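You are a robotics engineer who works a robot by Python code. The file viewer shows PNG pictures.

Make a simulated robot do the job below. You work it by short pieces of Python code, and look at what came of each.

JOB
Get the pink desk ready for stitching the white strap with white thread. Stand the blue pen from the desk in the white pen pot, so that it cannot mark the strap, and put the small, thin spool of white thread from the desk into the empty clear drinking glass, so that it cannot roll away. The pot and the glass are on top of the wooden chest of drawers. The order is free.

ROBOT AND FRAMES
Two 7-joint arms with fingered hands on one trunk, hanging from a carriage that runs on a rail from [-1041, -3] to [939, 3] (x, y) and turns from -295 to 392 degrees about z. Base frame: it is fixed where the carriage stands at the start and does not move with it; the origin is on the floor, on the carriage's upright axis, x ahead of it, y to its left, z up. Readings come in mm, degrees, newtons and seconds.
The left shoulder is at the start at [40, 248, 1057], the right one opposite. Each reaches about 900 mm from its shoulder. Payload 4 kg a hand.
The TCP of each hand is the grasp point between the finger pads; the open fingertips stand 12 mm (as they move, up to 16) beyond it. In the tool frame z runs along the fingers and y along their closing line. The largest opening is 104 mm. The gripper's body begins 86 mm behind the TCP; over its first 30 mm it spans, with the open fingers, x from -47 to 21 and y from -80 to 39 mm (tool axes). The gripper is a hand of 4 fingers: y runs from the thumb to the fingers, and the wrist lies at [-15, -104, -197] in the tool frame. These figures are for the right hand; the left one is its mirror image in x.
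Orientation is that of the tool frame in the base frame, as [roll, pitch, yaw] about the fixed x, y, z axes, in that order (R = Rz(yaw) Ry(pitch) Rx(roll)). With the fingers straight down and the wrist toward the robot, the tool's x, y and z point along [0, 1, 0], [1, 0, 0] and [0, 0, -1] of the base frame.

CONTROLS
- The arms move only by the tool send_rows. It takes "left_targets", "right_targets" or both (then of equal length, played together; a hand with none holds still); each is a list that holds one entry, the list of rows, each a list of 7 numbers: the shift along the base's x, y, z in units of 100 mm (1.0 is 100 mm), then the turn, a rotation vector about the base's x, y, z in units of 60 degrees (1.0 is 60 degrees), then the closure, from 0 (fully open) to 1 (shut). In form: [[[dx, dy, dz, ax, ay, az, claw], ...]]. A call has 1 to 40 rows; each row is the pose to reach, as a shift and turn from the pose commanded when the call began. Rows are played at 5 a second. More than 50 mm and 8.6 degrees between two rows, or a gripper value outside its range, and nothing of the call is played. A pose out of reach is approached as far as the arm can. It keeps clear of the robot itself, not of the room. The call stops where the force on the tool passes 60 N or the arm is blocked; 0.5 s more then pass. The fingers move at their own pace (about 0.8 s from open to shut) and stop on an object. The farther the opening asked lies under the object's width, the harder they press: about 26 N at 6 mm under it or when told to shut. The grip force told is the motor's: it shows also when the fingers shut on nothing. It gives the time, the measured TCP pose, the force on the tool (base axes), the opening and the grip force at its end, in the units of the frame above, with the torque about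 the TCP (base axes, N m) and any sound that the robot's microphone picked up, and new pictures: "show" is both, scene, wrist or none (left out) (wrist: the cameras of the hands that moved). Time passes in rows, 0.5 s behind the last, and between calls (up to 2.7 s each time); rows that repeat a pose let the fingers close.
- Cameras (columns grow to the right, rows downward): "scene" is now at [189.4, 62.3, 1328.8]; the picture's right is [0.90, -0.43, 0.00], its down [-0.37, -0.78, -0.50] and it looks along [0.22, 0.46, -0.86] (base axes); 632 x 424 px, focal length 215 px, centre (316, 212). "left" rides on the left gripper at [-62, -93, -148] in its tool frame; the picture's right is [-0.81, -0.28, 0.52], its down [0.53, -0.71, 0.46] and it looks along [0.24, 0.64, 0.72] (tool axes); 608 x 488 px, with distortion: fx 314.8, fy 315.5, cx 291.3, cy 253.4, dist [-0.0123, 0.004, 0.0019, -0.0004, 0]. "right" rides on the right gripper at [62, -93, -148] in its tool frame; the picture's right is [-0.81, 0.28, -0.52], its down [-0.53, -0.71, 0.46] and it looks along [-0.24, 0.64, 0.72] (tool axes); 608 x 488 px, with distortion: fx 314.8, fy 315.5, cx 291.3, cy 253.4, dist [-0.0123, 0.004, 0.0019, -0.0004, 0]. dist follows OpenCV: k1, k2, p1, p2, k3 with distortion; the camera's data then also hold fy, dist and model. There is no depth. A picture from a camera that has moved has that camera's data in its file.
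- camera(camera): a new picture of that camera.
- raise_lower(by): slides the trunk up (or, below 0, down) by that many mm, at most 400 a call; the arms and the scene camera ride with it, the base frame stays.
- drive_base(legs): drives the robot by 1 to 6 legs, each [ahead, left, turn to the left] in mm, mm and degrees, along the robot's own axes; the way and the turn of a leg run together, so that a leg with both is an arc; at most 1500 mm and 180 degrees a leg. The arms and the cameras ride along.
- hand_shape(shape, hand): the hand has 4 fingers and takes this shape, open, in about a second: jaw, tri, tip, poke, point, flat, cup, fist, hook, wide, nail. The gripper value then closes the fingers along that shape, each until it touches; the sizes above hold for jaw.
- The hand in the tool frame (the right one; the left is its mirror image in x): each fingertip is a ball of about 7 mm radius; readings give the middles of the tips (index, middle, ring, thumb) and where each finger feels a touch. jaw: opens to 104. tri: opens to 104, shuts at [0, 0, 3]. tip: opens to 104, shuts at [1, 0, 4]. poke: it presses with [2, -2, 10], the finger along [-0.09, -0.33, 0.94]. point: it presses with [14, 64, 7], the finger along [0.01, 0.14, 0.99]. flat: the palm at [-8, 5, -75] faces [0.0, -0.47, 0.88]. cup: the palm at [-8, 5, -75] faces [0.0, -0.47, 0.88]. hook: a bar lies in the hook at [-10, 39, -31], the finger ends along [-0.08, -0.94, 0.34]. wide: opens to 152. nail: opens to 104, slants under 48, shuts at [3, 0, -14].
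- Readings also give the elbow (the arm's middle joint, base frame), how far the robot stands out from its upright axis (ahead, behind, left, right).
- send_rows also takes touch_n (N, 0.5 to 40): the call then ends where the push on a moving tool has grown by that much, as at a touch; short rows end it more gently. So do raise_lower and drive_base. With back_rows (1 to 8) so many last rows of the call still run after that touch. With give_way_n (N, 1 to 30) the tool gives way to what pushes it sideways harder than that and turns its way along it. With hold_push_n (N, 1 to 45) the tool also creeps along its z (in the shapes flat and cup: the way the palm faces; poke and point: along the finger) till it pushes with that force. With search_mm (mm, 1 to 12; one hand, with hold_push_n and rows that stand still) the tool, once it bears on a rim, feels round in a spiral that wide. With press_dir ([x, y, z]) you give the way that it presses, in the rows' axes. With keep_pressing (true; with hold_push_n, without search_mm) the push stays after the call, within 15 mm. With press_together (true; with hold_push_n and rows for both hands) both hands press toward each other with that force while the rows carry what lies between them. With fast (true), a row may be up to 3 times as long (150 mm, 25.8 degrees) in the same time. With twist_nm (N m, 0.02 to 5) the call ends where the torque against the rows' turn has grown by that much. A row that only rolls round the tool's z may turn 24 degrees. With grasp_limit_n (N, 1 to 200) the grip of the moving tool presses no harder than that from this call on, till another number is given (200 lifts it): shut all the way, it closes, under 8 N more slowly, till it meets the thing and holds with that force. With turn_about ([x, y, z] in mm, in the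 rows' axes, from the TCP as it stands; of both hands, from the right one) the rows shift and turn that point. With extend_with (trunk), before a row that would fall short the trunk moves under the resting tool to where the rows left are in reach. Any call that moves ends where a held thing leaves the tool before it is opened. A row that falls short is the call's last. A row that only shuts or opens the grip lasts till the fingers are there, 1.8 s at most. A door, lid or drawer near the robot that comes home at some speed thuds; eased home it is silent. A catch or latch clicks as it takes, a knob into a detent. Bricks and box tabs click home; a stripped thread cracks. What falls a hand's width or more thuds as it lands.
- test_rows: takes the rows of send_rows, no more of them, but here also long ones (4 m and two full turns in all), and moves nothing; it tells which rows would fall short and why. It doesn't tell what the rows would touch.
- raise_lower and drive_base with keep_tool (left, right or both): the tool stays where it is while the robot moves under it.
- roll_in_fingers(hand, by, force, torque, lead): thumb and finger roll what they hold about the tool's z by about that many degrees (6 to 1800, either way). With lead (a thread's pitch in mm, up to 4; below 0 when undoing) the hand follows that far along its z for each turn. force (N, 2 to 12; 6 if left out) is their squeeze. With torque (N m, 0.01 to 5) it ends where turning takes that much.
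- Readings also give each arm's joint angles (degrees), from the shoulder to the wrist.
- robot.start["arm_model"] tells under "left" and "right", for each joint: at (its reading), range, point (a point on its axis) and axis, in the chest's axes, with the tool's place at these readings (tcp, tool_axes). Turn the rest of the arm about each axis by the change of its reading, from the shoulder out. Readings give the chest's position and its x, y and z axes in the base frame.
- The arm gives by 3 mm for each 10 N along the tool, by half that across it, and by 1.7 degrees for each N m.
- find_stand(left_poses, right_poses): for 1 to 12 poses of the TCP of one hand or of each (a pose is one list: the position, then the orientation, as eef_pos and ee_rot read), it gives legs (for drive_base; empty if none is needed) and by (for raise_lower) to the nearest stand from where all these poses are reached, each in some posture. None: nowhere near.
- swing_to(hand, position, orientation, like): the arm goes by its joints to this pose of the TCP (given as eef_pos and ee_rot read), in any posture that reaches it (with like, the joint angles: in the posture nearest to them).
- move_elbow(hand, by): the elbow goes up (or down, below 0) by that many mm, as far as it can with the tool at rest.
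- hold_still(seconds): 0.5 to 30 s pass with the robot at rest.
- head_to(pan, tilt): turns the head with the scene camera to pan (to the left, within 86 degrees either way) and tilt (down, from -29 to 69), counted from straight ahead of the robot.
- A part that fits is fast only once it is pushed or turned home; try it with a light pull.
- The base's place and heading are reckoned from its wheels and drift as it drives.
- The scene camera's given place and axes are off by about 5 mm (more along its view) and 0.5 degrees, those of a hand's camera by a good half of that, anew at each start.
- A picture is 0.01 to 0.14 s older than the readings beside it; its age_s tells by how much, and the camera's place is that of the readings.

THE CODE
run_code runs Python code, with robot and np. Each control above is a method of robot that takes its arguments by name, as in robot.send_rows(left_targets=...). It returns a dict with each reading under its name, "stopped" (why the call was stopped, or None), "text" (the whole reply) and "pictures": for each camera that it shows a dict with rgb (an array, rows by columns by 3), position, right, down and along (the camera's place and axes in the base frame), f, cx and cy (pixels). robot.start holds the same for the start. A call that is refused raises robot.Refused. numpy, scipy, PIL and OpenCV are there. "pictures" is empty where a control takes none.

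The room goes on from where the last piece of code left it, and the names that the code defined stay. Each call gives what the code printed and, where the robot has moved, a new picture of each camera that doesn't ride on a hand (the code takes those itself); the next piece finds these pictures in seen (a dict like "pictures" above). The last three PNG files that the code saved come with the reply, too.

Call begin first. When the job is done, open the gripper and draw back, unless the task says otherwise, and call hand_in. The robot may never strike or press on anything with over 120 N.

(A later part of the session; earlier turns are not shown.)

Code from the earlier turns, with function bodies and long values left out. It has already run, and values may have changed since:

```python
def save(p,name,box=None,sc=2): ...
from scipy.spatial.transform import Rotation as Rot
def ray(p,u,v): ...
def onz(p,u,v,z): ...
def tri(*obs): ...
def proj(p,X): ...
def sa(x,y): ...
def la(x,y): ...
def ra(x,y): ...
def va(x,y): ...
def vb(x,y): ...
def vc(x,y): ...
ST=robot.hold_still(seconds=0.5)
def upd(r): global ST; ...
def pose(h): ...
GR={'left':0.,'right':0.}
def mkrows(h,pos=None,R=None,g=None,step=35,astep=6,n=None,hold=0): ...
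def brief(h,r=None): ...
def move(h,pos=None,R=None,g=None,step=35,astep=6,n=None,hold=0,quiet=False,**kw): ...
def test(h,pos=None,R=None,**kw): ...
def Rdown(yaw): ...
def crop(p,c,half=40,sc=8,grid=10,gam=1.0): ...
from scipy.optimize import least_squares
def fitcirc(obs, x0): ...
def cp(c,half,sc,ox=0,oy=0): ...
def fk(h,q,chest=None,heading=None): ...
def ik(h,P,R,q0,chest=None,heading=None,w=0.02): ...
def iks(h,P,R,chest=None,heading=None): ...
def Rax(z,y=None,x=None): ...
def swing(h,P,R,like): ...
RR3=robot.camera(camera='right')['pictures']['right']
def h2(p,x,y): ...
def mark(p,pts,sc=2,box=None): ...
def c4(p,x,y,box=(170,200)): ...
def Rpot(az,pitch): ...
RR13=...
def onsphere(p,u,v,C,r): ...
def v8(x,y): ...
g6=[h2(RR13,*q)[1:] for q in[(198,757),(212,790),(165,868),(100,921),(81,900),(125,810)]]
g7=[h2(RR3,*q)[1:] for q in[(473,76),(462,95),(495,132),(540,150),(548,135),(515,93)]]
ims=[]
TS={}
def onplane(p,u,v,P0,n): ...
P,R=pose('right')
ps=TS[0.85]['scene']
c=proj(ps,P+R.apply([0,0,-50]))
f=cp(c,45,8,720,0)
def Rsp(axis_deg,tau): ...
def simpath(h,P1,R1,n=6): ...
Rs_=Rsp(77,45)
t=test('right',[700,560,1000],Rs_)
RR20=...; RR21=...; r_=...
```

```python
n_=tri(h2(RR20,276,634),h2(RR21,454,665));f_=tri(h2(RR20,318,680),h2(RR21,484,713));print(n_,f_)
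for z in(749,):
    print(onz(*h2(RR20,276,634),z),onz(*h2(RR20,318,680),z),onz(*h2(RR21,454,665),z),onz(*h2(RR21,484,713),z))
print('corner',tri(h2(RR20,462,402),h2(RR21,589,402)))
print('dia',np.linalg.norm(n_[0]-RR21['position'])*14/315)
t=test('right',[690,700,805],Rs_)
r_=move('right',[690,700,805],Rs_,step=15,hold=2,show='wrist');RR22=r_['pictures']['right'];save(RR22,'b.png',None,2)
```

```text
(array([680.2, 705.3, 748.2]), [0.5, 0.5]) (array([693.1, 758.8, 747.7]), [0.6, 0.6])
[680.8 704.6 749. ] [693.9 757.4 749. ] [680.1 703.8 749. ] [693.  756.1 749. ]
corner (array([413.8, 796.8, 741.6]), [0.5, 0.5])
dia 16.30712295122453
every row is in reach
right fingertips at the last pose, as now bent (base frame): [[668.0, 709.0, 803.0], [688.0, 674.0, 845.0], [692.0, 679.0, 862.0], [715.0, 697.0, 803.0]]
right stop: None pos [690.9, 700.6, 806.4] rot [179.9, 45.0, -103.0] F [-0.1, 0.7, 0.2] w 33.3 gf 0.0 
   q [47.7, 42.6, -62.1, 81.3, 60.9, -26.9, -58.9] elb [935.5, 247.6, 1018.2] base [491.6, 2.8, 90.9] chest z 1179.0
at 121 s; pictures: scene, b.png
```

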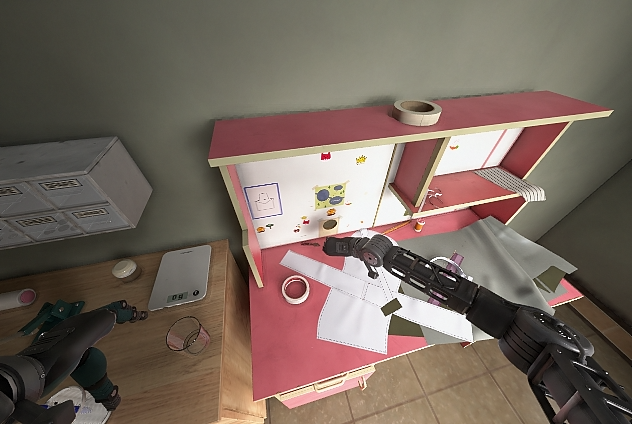

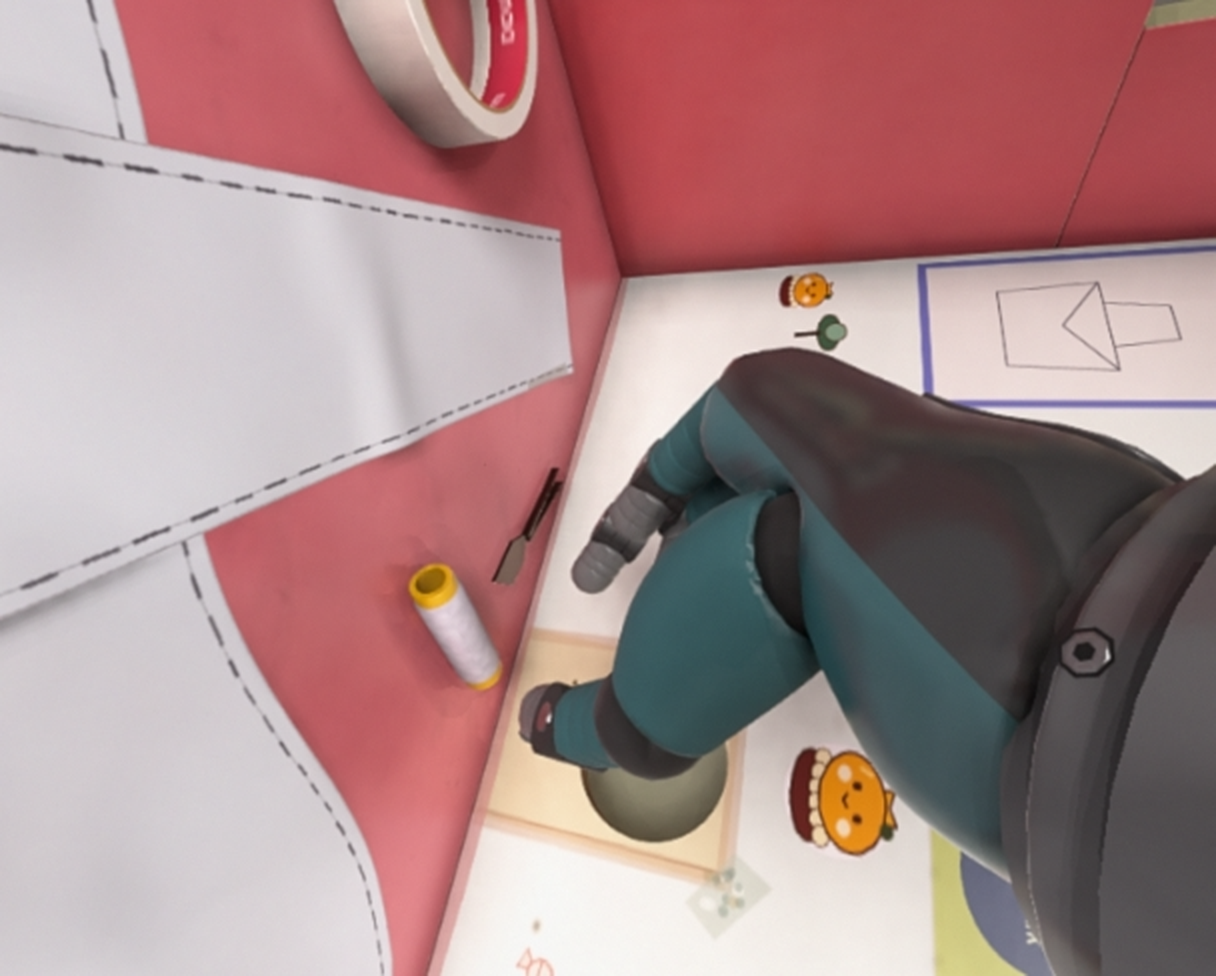

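```python
n_=tri(h2(RR20,276,634),h2(RR21,454,665),h2(RR22,431,583));f_=tri(h2(RR20,318,680),h2(RR21,484,713),h2(RR22,484,674));print(n_,f_)
N=onz(*h2(RR22,431,583),748.4);F=onz(*h2(RR22,484,674),748.4);print(N,F)
N=(N+n_[0])/2;F=(F+f_[0])/2
ax=np.degrees(np.arctan2(*(F-N)[1::-1]));u=(F-N)/np.linalg.norm(F-N);u[2]=0;print(ax,np.linalg.norm(F-N))
Rs_=Rsp(ax,45);pc=np.array([0,-0.9,3.3])
Gs=N+u*17;Gs[2]=749.3
Ts=Gs-Rs_.apply(pc);print(Gs,Ts)
r_=move('right',Ts+[0,0,22],Rs_,step=8,hold=2,touch_n=3,show='wrist');RR23=r_['pictures']['right']
P,R=pose('right')
save(mark(RR23,[P+R.apply(ST['right_fingertips'][i]) for i in(0,3)]+[Gs,N,F],4,(170,200,420,440)),'b.png',None,1)
```

```text
(array([680.2, 705.3, 748.3]), [0.4, 0.5, 0.2]) (array([693.8, 757.4, 749.3]), [0.3, 1.3, 1.4])
[680.2 705.5 748.4] [693.7 761.5 748.4]
75.92811319574614 55.72487910596086
[684.3 721.9 749.3] [682.9 719.8 751.6]
right stop: None pos [684.3, 719.2, 773.3] rot [-179.9, 45.0, -103.7] F [0.0, -0.5, 0.5] w 33.3 gf 0.2 
   q [48.1, 36.9, -63.5, 72.1, 62.9, -23.5, -63.1] elb [904.9, 263.6, 1007.1] base [491.6, 2.8, 90.9] chest z 1179.0
at 123 s; pictures: scene, b.png
```

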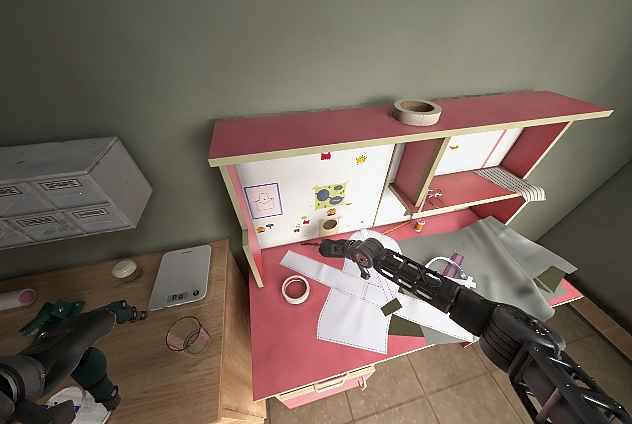

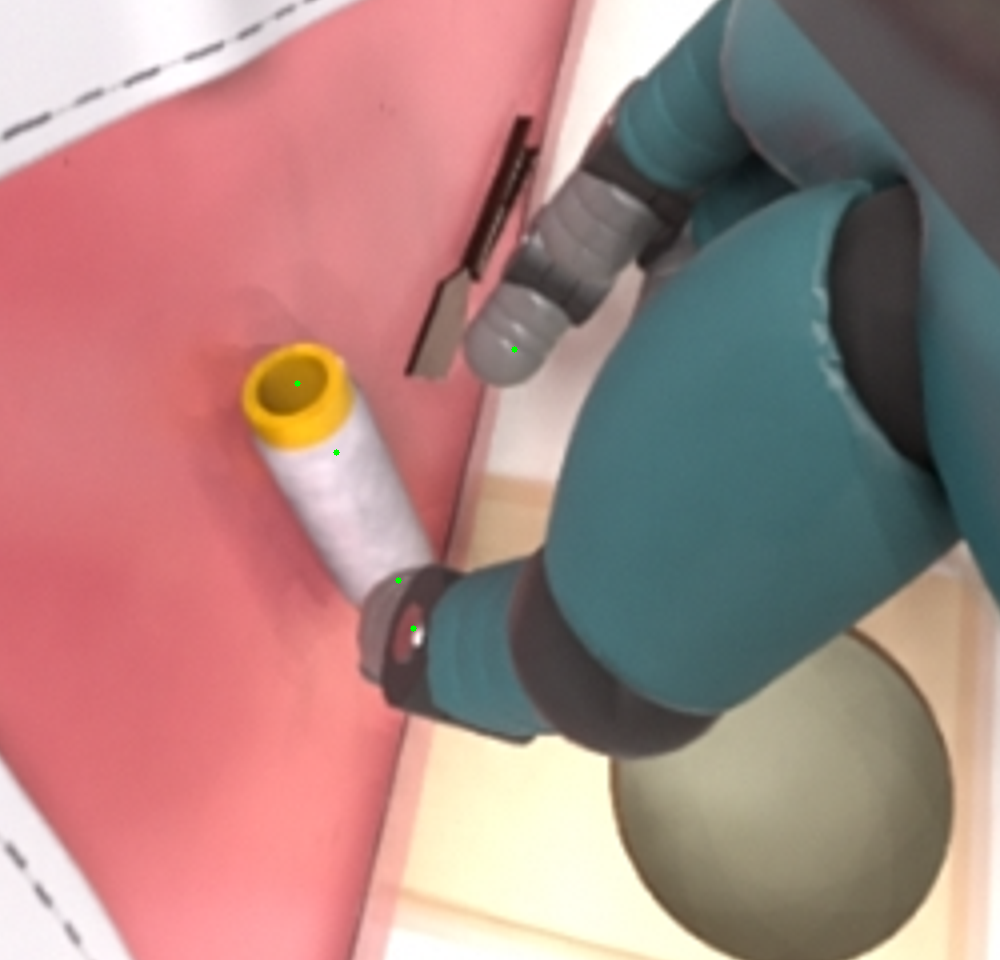

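```python
move('right',Ts+[0,0,6],Rs_,step=4,hold=1,touch_n=2.5)
r_=move('right',Ts+[0,0,-4],Rs_,step=1,touch_n=2,show='wrist');RR24=r_['pictures']['right'];print(r_.get('right_touch'))
P,R=pose('right');print([P+R.apply(ST['right_fingertips'][i]) for i in(0,3)])
save(mark(RR24,[P+R.apply(ST['right_fingertips'][i]) for i in(0,3)]+[Gs,N,F],4,(170,200,420,440)),'b.png',None,1)
```

```text
right stop: None pos [680.7, 719.3, 757.3] rot [-180.0, 45.0, -104.3] F [-0.6, -0.1, 0.3] w 33.3 gf 0.2 
   q [47.4, 35.4, -63.9, 69.6, 62.6, -21.9, -63.7] elb [901.1, 262.6, 998.2] base [491.6, 2.8, 90.9] chest z 1179.0 
right stop: stopped in row 9 (right hand): the force on the tool changed by as much as was asked; the commanded pose now lies on the row's line, as far along as the tool got pos [681.9, 720.4, 751.1] rot [-180.0, 45.0, -104.4] F [-0.7, 0.5, 0.4] w 33.7 gf 0.1 
   q [47.3, 35.0, -64.2, 68.4, 63.8, -21.0, -65.1] elb [901.9, 265.4, 999.8] base [491.6, 2.8, 90.9] chest z 1179.0 
[[3.1, 25.4, 12.0], None, None, [3.0, -27.7, 11.5]]
[array([659.4, 730.2, 749. ]), array([706.6, 715.7, 748.8])]
at 127 s; pictures: scene, b.png
```

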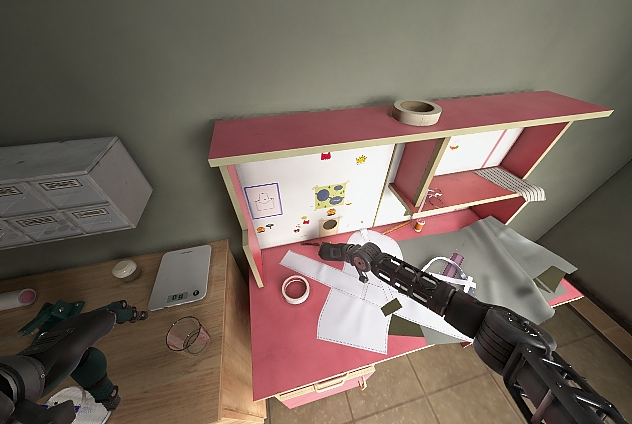

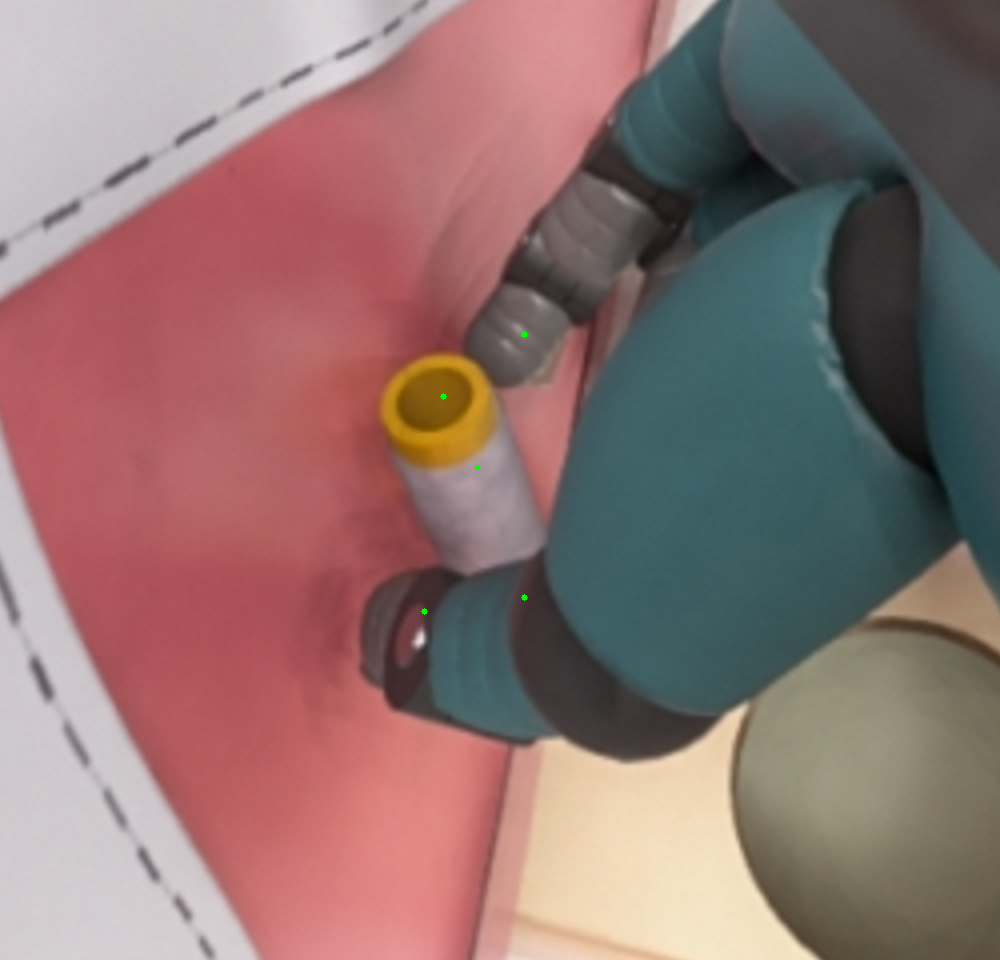

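```python
r_=move('right',g=1.0,n=1,hold=5,grasp_limit_n=6,show='wrist');RR25=r_['pictures']['right'];print(r_.get('right_touch'),r_['right_fingertips'])
ims=[mark(RR25,[],3,(190,220,400,420))]
if r_['right_grip_width']>8:
    P,R=pose('right')
    r_=move('right',P+[0,0,15],step=4,hold=2,show='wrist');RR26=r_['pictures']['right'];print(r_.get('right_touch'),r_['right_fingertips'])
    ims.append(mark(RR26,[],3,(190,220,400,420)))
save(np.hstack(ims),'b.png',None,1)
```

```text
right stop: None pos [682.1, 720.7, 751.5] rot [-179.9, 45.2, -104.3] F [-0.5, 0.1, 1.0] w 11.7 gf 2.8 
   q [47.3, 35.0, -64.2, 68.5, 63.8, -21.0, -65.1] elb [898.5, 261.7, 996.4] base [491.6, 2.8, 90.9] chest z 1179.0 
[[1.0, 9.4, 6.4], None, None, [-0.1, -9.9, 3.3]] [[0.6, 12.0, 4.0], [-8.2, -2.7, -51.6], [-25.2, -6.8, -60.1], [-0.2, -15.8, 2.9]]
right stop: None pos [683.3, 720.2, 765.6] rot [-179.9, 44.9, -104.4] F [-0.1, 0.5, -0.5] w 11.7 gf 2.7 
   q [47.8, 35.9, -63.6, 70.4, 62.6, -22.7, -63.3] elb [905.9, 264.8, 1001.7] base [491.6, 2.8, 90.9] chest z 1179.0 
[[0.9, 7.8, 4.3], None, None, [0.0, -9.8, 3.0]] [[0.6, 12.0, 4.0], [-8.2, -3.0, -53.4], [-25.6, -6.0, -60.4], [-0.2, -15.8, 2.9]]
at 130 s; pictures: scene, b.png
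```

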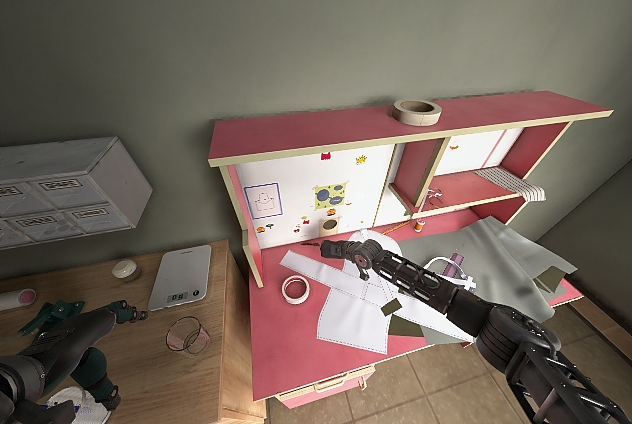

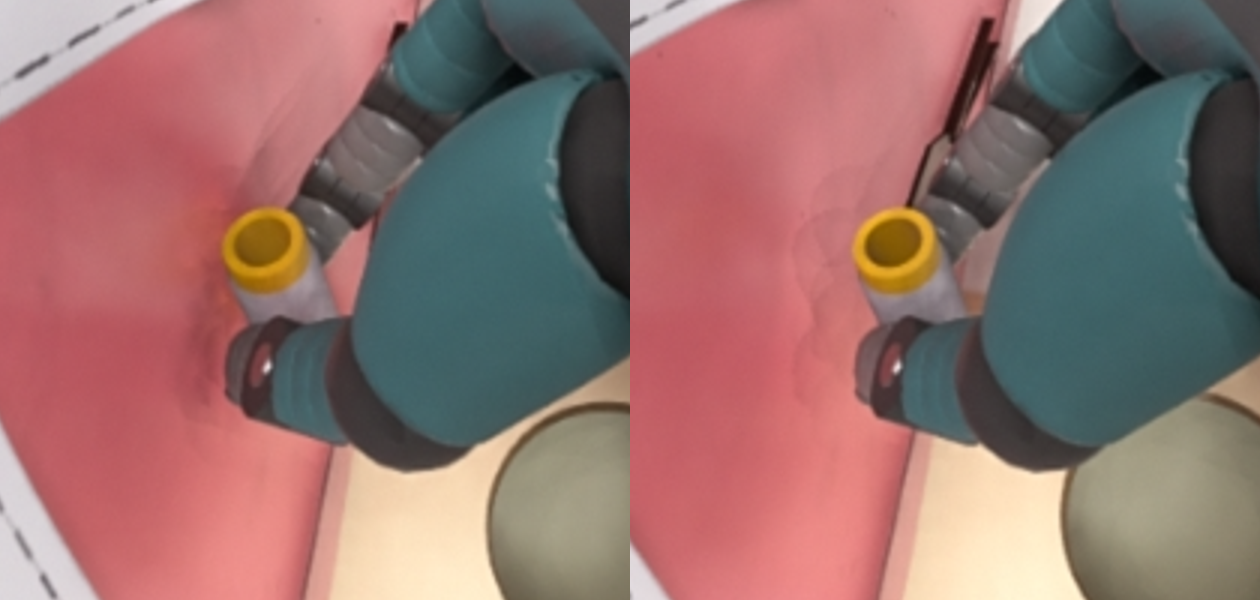

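```python
move('right',[683,700,810],step=8)
r_=move('right',[670,540,860],step=14,hold=1);print(r_.get('right_touch'))
r_=upd(robot.raise_lower(by=130,touch_n=8));brief('right');print(r_.get('right_touch'))
Rgl=Rpot(160,65)
simpath('right',[640,490,980],Rgl,8)
t=test('right',[640,490,980],Rgl,astep=4)
RR27=robot.camera(camera='right')['pictures']['right'];save(RR27,'b.png',None,1.5)
```

```text
right stop: None pos [682.6, 699.0, 809.4] rot [-179.9, 44.9, -104.4] F [0.6, 0.8, 0.0] w 11.8 gf 2.7 
   q [46.7, 41.2, -60.4, 82.3, 54.8, -28.6, -53.5] elb [929.0, 250.6, 1010.8] base [491.6, 2.8, 90.9] chest z 1179.0 
right stop: None pos [670.0, 540.3, 862.4] rot [-179.9, 44.9, -104.4] F [-0.2, 0.9, -0.2] w 11.8 gf 3.5 
   q [28.8, 59.0, -50.3, 121.8, 31.4, -39.8, -25.8] elb [1002.6, 156.2, 1024.0] base [491.6, 2.8, 90.9] chest z 1179.0 
[[2.1, 7.4, 3.2], None, None, [-0.8, -9.8, 2.6]]
right stop: None pos [668.5, 541.6, 991.5] rot [-179.9, 44.9, -104.4] F [-1.1, -0.1, -0.2] w 11.8 gf 2.8 
   q [29.6, 59.3, -51.0, 121.9, 31.5, -39.7, -25.4] elb [1003.8, 158.9, 1157.0] base [491.6, 2.8, 90.9] chest z 1308.4 
[[0.8, 6.9, 3.5], None, None, [0.3, -9.7, 3.1]]
[ 29.7  59.  -51.  121.8  31.4 -40.1 -25.3] 0.0 elb [1003.4  159.9 1154.9] wr [ 737.2  391.  1141.9] cam [ 721.4  374.7 1052.7]
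[ 23.9  55.7 -45.  123.2  25.9 -44.8  -9.3] 0.0 elb [ 993.5  151.3 1133.6] wr [ 728.2  383.7 1142.5] cam [ 693.8  364.7 1059.2]
[ 18.9  51.8 -39.6 124.3  21.7 -50.2   5. ] 0.0 elb [ 980.7  142.3 1111.6] wr [ 719.7  377.6 1143.8] cam [ 668.1  360.4 1069.6]
[ 14.6  47.4 -34.9 125.3  18.4 -55.9  18. ] 0.0 elb [ 964.9  132.8 1089.7] wr [ 712.2  372.6 1145.6] cam [ 645.8  361.3 1082.9]
[ 10.9  42.6 -30.6 126.1  15.8 -61.7  29.9] 0.0 elb [ 946.3  122.6 1068.5] wr [ 705.9  368.4 1147.7] cam [ 628.5  367.  1097.9]
[  7.7  37.5 -26.6 126.8  13.8 -67.3  41.1] 0.0 elb [ 924.8  111.8 1048.5] wr [ 701.   365.  1149.7] cam [ 617.1  376.3 1113.4]
[  4.8  32.1 -23.  127.4  12.  -72.7  51.7] 0.0 elb [ 900.8  100.1 1030.4] wr [ 697.5  361.9 1151.3] cam [ 612.3  388.  1128. ]
[  2.1  26.5 -19.6 128.   10.6 -77.6  61.9] 0.0 elb [ 874.1   87.7 1014.5] wr [ 695.3  358.8 1152.4] cam [ 614.2  400.4 1140.3]
every row is in reach
right fingertips at the last pose, as now bent (base frame): [[643.0, 502.0, 977.0], [668.0, 477.0, 1025.0], [684.0, 468.0, 1025.0], [634.0, 475.0, 977.0]]
at 143 s; pictures: scene, b.png
```

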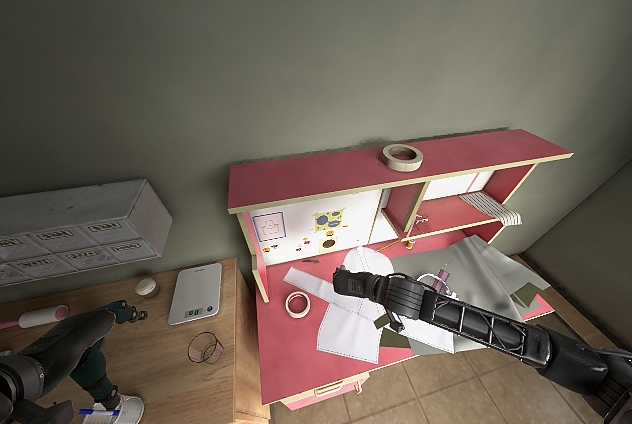

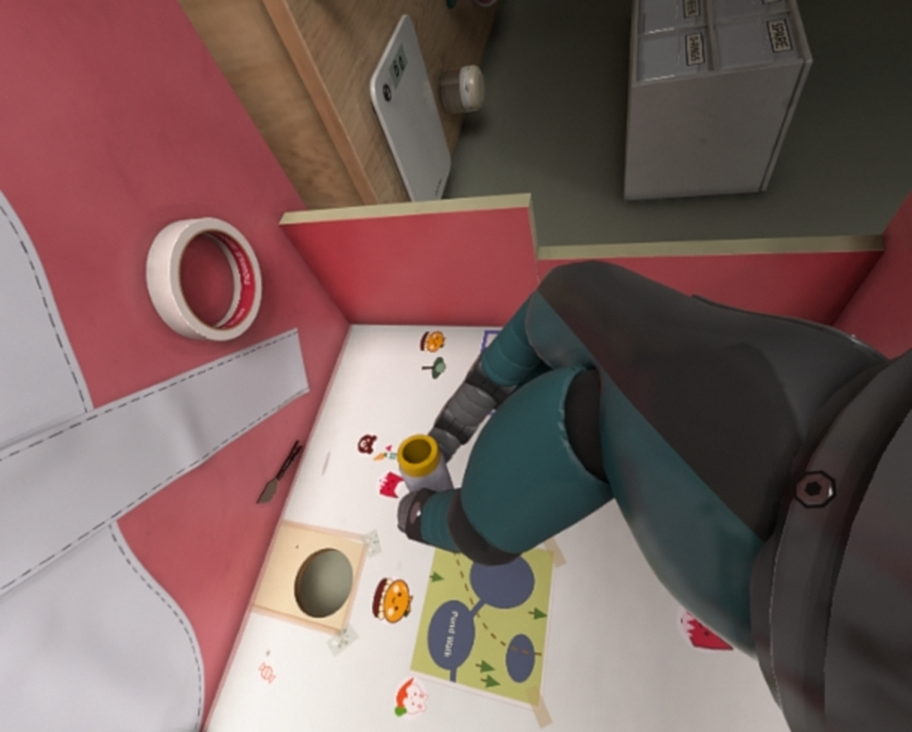

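```python
r_=move('right',[640,480,985],Rgl,astep=4,hold=1);print(r_.get('right_touch'))
if r_['right_grip_width']>8 and not r_['stopped']:
    r_=upd(robot.drive_base(legs=[[0,380,0]]));brief('right');brief('left');print(r_.get('right_touch'))
r_=upd(robot.head_to(pan=-10,tilt=55));V9=r_['pictures']['scene']
RR28=robot.camera(camera='right')['pictures']['right'];save(RR28,'b.png',None,2)
LL6=robot.camera(camera='left')['pictures']['left'];save(LL6,'c.png',None,1.5)
save(crop(V9,proj(V9,[240,480,920]),50,8,gam=.7),'a.png',None,1)
```

```text
right stop: None pos [642.2, 479.1, 985.2] rot [179.8, -24.8, 160.4] F [-0.1, 0.1, -0.1] w 11.8 gf 3.0 
   q [0.9, 27.7, -19.4, 130.4, 10.8, -78.3, 62.5] elb [880.4, 81.1, 1016.0] base [491.6, 2.8, 90.9] chest z 1308.4 
[[1.1, 7.9, 4.1], None, None, [-0.3, -10.1, 1.8]]
right stop: None pos [260.6, 477.2, 986.0] rot [179.8, -24.8, 160.6] F [-0.5, -0.5, -0.1] w 11.8 gf 3.5 
   q [0.9, 27.8, -19.4, 130.4, 10.8, -78.3, 62.5] elb [501.0, 82.8, 1016.9] base [112.7, 0.3, 91.1] chest z 1308.1 
left stop: None pos [-143.8, 391.7, 1200.3] rot [-180.0, 0.1, -178.8] F [1.2, -0.9, 0.8] w 103.7 gf 0.1 
   q [37.4, 56.1, -13.4, 144.0, 59.5, -110.0, 52.7] elb [-406.3, 167.4, 1176.2] base [112.7, 0.3, 91.1] chest z 1308.1 
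[[1.2, 6.6, 4.2], None, None, [0.0, -10.2, 3.3]]
at 153 s; pictures: scene, b.png, c.png, a.png
```

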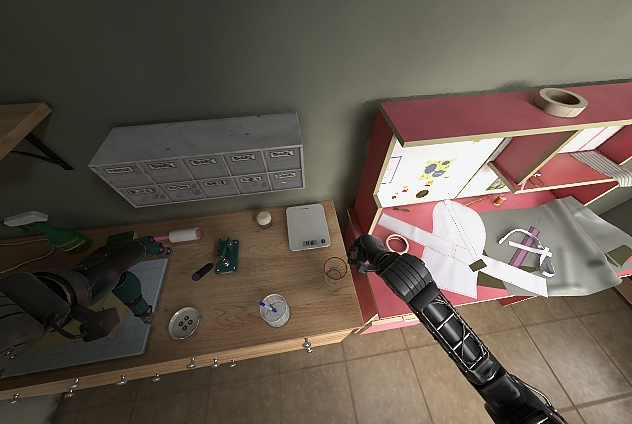

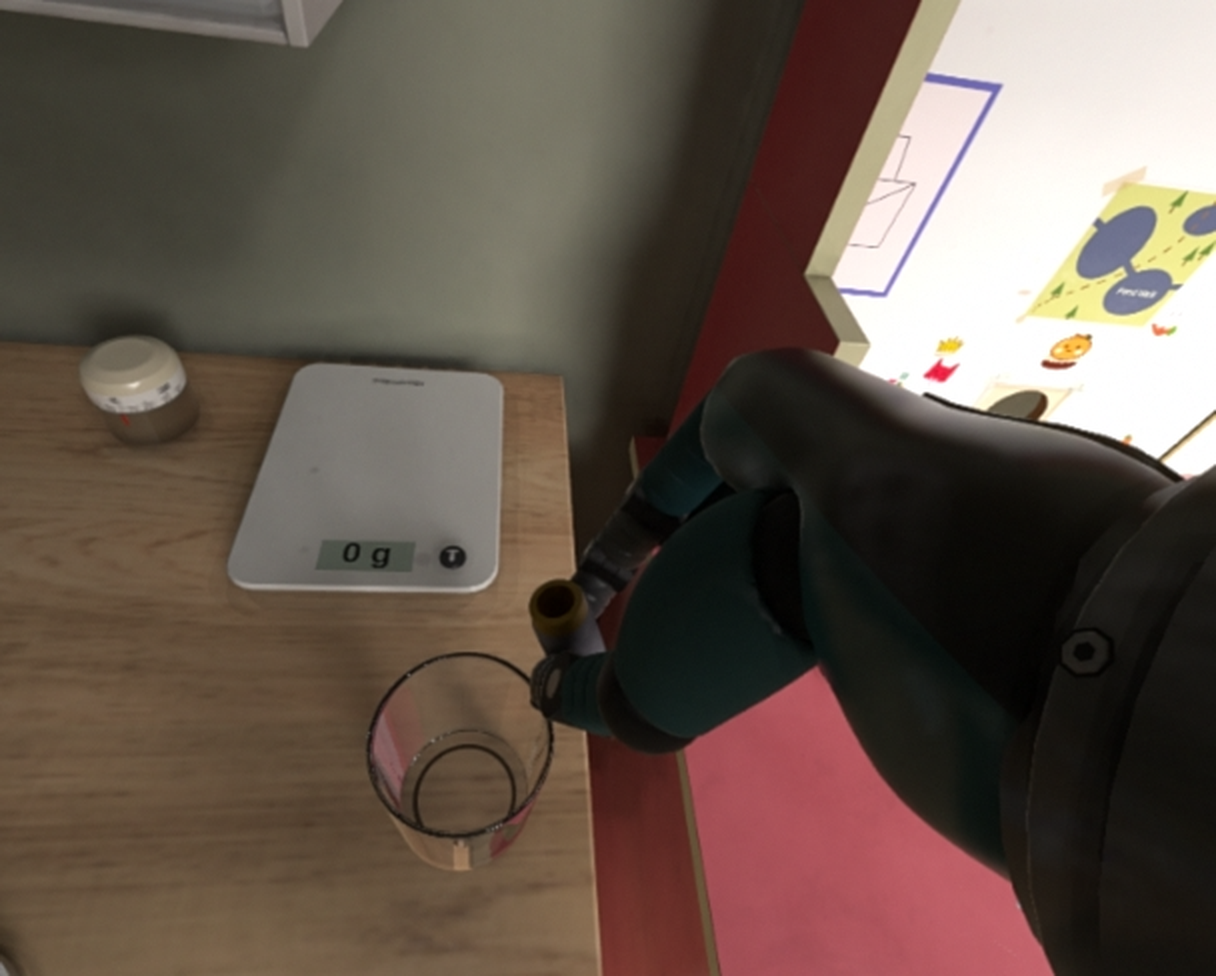

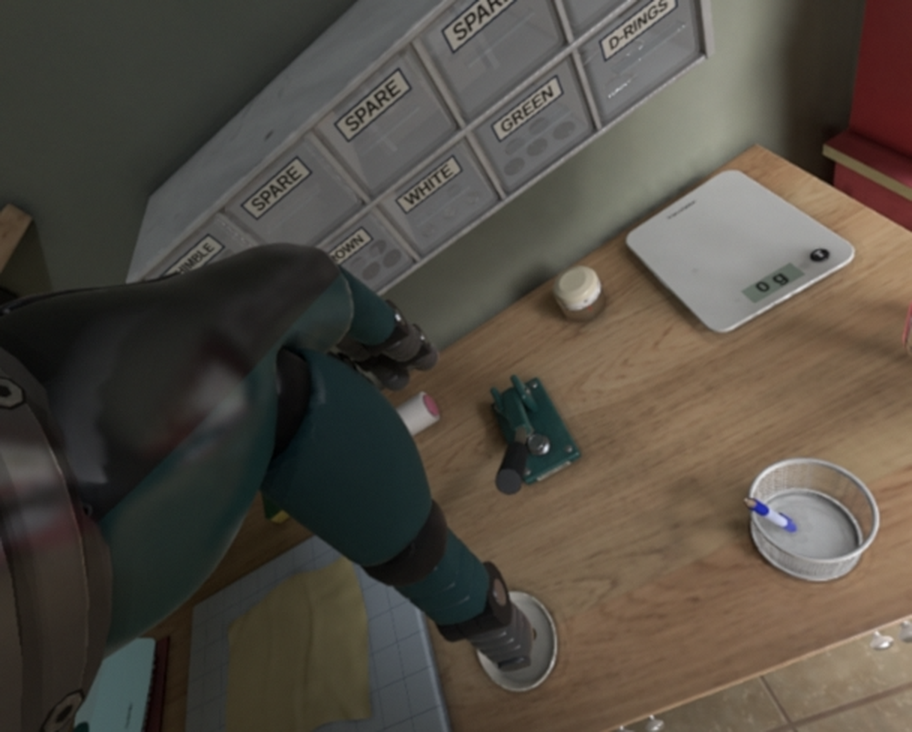

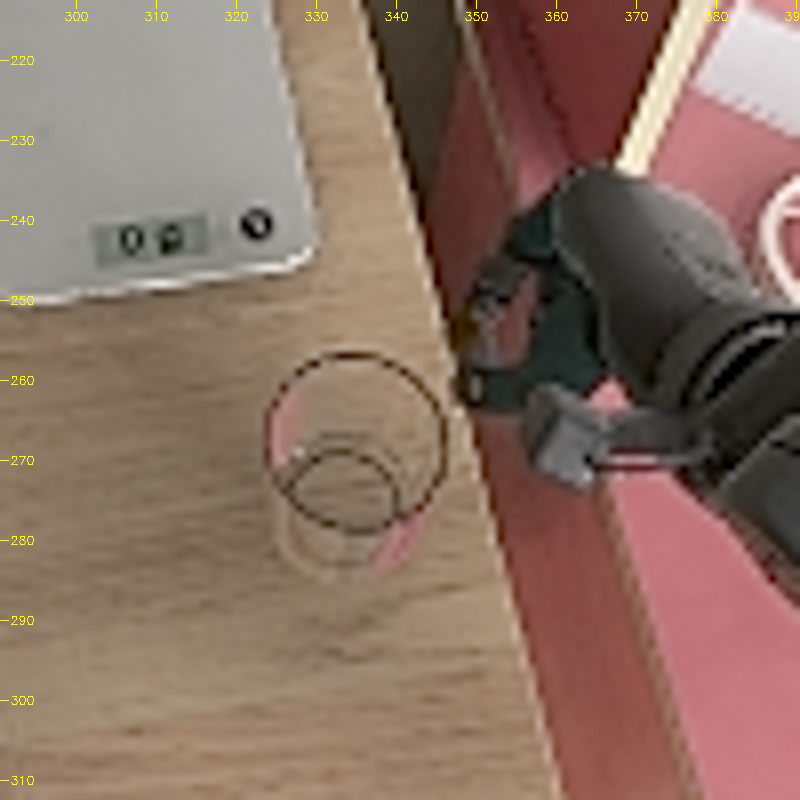

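```python
r_=move('right',[285,480,932],Rgl,step=10,hold=2,show='wrist');RR29=r_['pictures']['right']
ga=[h2(RR28,*q)[1:] for q in[(465,654),(408,675),(371,750),(395,812),(455,835),(520,810),(551,745)]]
for z in (868,872,876):
    pts=np.array([onz(RR28,*q,z) for q in ga]);s_=least_squares(lambda x:np.hypot(pts[:,0]-x[0],pts[:,1]-x[1])-x[2],[226,488,38]);print(z,s_.x,s_.fun.std())
gv=cp(proj(V9,[240,480,920]),50,8)([(350,353),(267,435),(360,531),(446,440)])
print(fitcirc([(RR28,ga),(V9,gv)],[226,488,872,38]))
save(RR29,'b.png',None,2)
```

```text
right stop: None pos [283.8, 481.0, 931.1] rot [179.8, -24.8, 160.0] F [0.1, 0.2, 0.7] w 11.8 gf 3.0 
   q [-4.8, 29.4, -17.4, 124.9, 10.5, -67.8, 61.5] elb [508.7, 51.9, 1020.6] base [112.3, 0.3, 91.1] chest z 1308.1 
868 [222.4 489.1  38.8] 0.2991360221248449
872 [222.6 487.7  38.2] 0.2948225971482614
876 [222.7 486.2  37.7] 0.29050917217170347
(array([223.5, 485.4, 879.6,  37.8]), np.float64(0.8993034114960903))
at 155 s; pictures: scene, b.png
```

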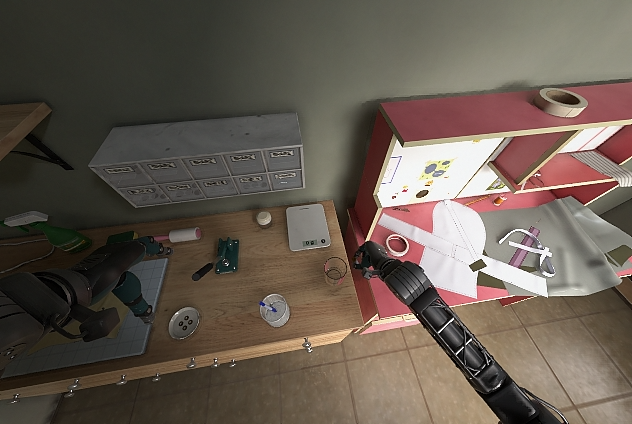

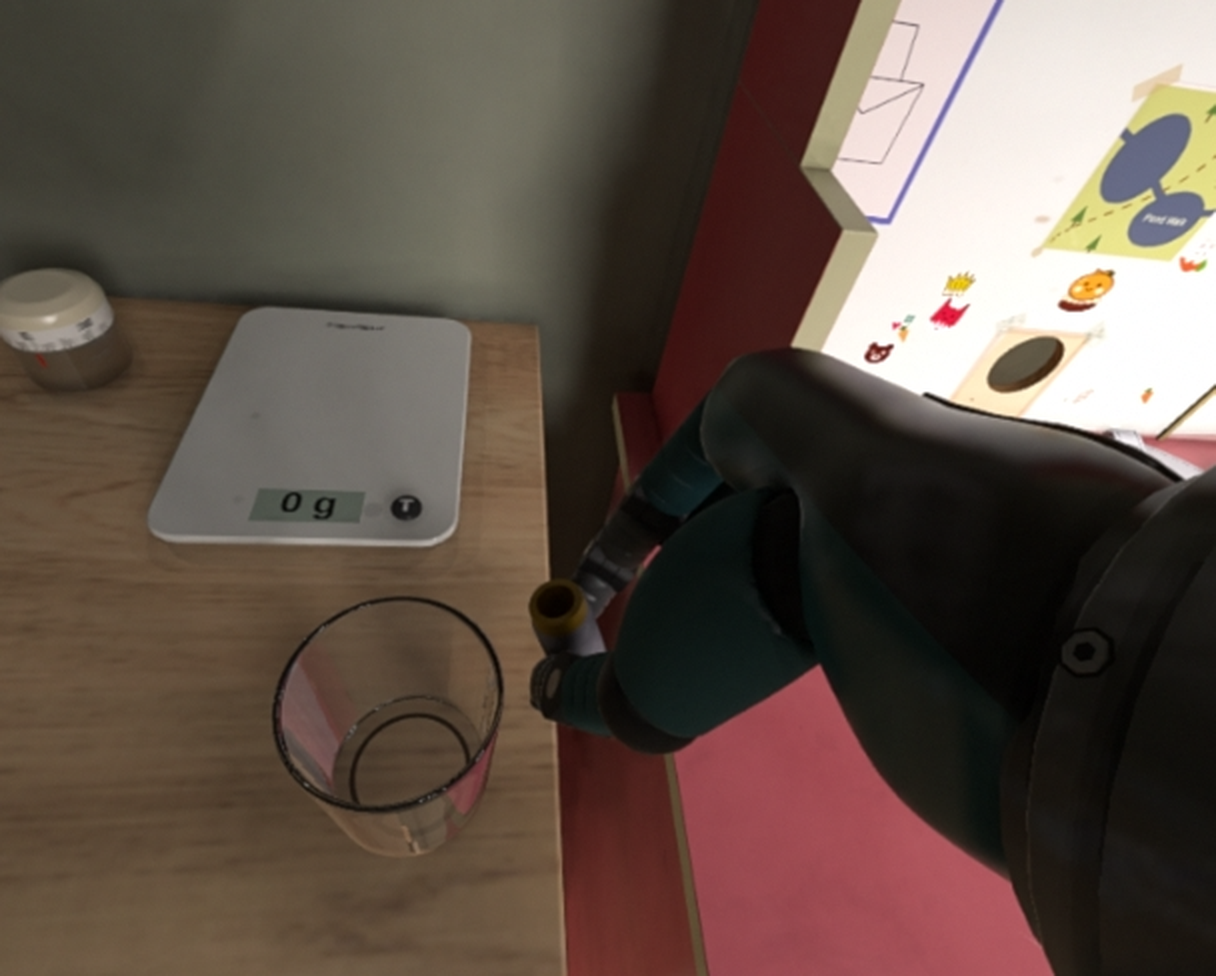

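```python
gb=[h2(RR29,*q)[1:] for q in[(398,599),(325,624),(277,710),(300,778),(375,809),(455,778),(501,690),(470,622)]]
gx,sd=fitcirc([(RR28,ga),(RR29,gb)],[226,488,872,38]);print(gx,sd)
print(fitcirc([(RR28,ga),(RR29,gb),(RR13,g6),(RR3,g7)],[226,488,872,38]))
print('floor',fitcirc([(RR28,[h2(RR28,*q)[1:] for q in[(466,745),(416,795),(515,795),(430,765),(500,760)]]),(RR29,[h2(RR29,*q)[1:] for q in[(415,715),(353,775),(468,755),(372,733),(450,727)]])],[226,488,790,25]))
pc=np.array([0,-1.3,3.3]);far=pc+39*np.array([-.7071,0,.7071])
Gc=np.array([gx[0],gx[1],0])
off=-Rgl.apply(far-pc)*0.3;off[2]=0
def Tg(z): return Gc+off+[0,0,z]-Rgl.apply(pc)
print(off,Tg(925))
move('right',Tg(932),Rgl,step=10,hold=1)
r_=move('right',Tg(895),Rgl,step=4,hold=2,touch_n=1.5,show='both');RR30=r_['pictures']['right'];print(r_.get('right_touch'))
rim=[[gx[0]+gx[3]*np.cos(a),gx[1]+gx[3]*np.sin(a),gx[2]] for a in np.linspace(0,6.28,17)]
save(mark(RR30,rim,4,(170,220,420,460)),'b.png',None,1)
```

```text
[223.  489.6 868.4  38.9] 0.5556604307864755
(array([223. , 488.8, 869.9,  38.7]), np.float64(1.2522178709435499))
floor (array([222.6, 490.8, 777.9,  26.4]), np.float64(0.6141379120025016))
[-3.8  1.4  0. ] [221.  491.8 928. ]
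right stop: None pos [221.6, 492.3, 934.8] rot [179.9, -25.3, 160.1] F [0.4, -0.4, 0.7] w 11.8 gf 3.2 
   q [1.0, 21.5, -24.8, 121.9, 2.9, -72.2, 63.4] elb [465.7, 81.9, 1003.7] base [112.3, 0.3, 91.1] chest z 1308.1 
right stop: None pos [220.9, 490.9, 898.8] rot [-179.7, -25.2, 160.0] F [0.0, -0.1, 0.1] w 11.8 gf 2.8 
   q [-0.7, 21.8, -26.1, 117.6, 1.4, -66.6, 64.7] elb [466.0, 74.7, 1002.3] base [112.3, 0.3, 91.1] chest z 1308.1 
[[1.3, 6.7, 4.6], None, None, [-0.1, -10.2, 2.8]]
at 159 s; pictures: scene, b.png
```

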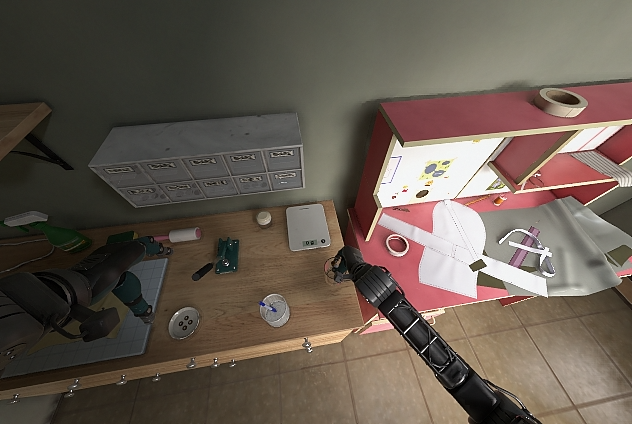

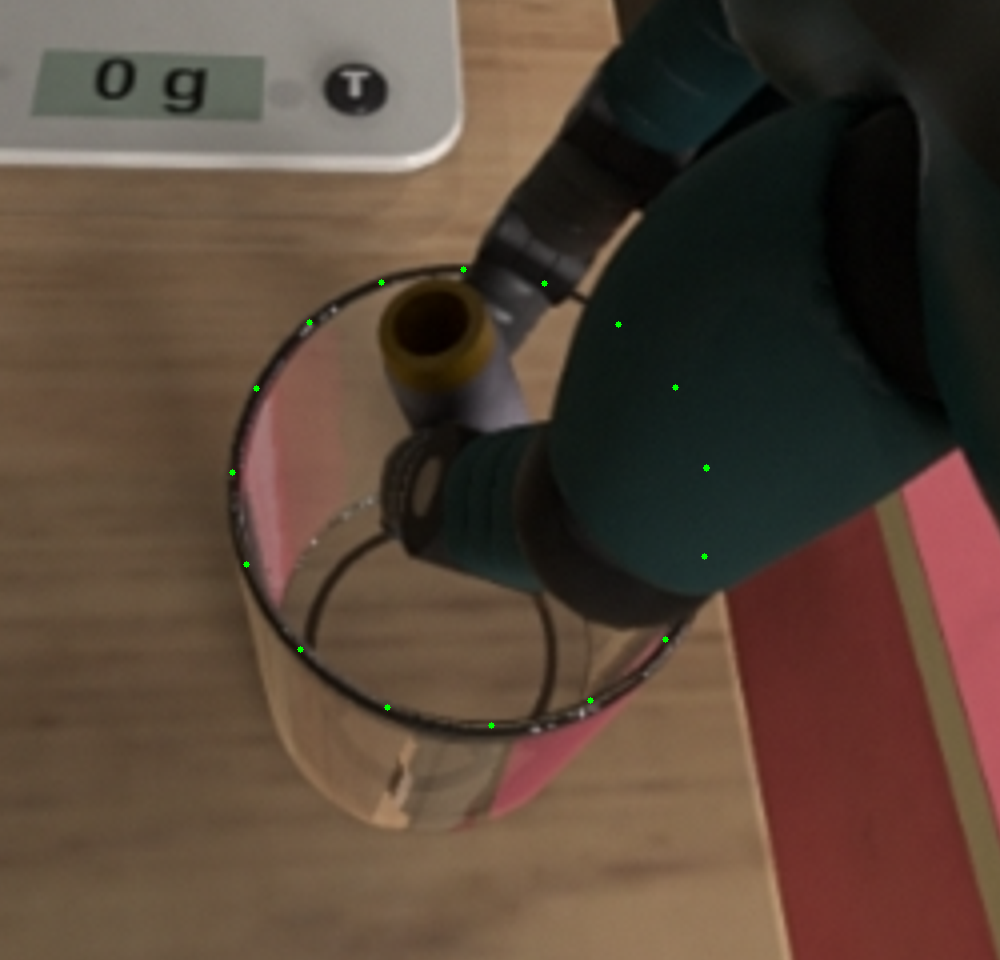

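```python
gc=[c4(RR30,*q,box=(170,220))[1:] for q in[(440,269),(330,305),(248,410),(234,520),(290,645),(390,715),(500,734),(600,705),(680,630),(578,297)]]
gx,sd=fitcirc([(RR28,ga),(RR29,gb),(RR30,gc)],[226,488,872,38]);print(gx,sd)
Gc=np.array([gx[0],gx[1],0])
r_=move('right',Tg(gx[2]-2),Rgl,step=2.5,hold=2,touch_n=1.5,show='both');RR31=r_['pictures']['right'];print(r_.get('right_touch'))
rim=[[gx[0]+gx[3]*np.cos(a),gx[1]+gx[3]*np.sin(a),gx[2]] for a in np.linspace(0,6.28,17)]
P,R=pose('right');print('pinch',P+R.apply(pc),'far',P+R.apply(far))
save(mark(RR31,rim,4,(170,220,420,460)),'b.png',None,1)
```

```text
[223.1 488.9 869.5  38.9] 0.5644595719579284
right stop: None pos [220.5, 491.1, 870.3] rot [-179.8, -24.6, 160.0] F [-0.1, 0.3, -1.0] w 11.8 gf 2.9 
   q [-1.9, 21.3, -26.7, 114.1, -0.5, -62.6, 65.1] elb [462.7, 63.8, 998.2] base [112.3, 0.3, 91.1] chest z 1308.1 
[[0.7, 7.1, 3.8], None, None, [-0.1, -9.6, 2.8]]
pinch [218.8 490.3 867.3] far [231.5 485.6 830.8]
at 162 s; pictures: scene, b.png
```

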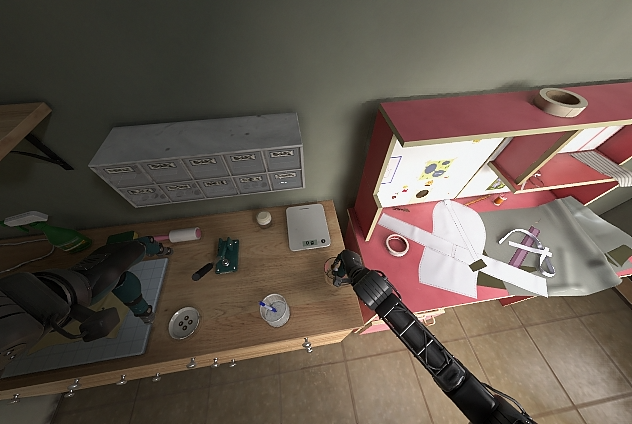

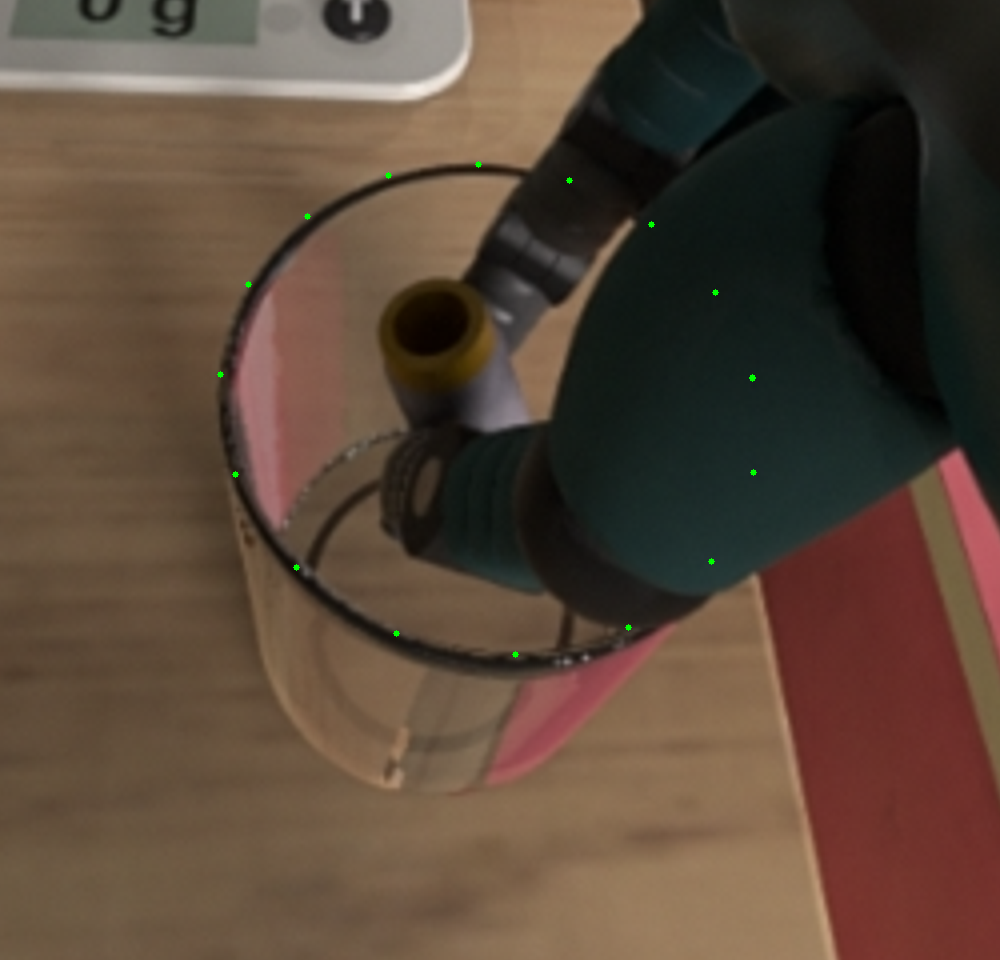

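```python
r_=move('right',g=0.79,n=1,hold=4,show='wrist');RR32=r_['pictures']['right'];print(r_.get('right_touch'));print([k for k in r_ if 'sound' in k or 'hear' in k],r_['text'][-200:])
save(mark(RR32,rim,4,(170,220,420,460)),'b.png',None,1)
```

```text
right stop: None pos [220.6, 491.1, 870.4] rot [-179.8, -24.6, 160.0] F [0.0, 0.0, -0.5] w 20.6 gf 0.1 
   q [-1.9, 21.3, -26.7, 114.1, -0.5, -62.6, 65.1] elb [462.7, 63.8, 998.2] base [112.3, 0.3, 91.1] chest z 1308.1 
None
[] 2.3, 0.3, 91.1]
stands out: [529.0, 94.0, 594.0, 427.0]
chest position: [112.9, 0.4, 1308.1]
chest axes: [[-0.0193, 0.9998, 0.0], [-0.9998, -0.0193, 0.0], [0.0, 0.0, 1.0]]
head pan, tilt: [-9.9, 55.0]
at 164 s; pictures: scene, b.png
```

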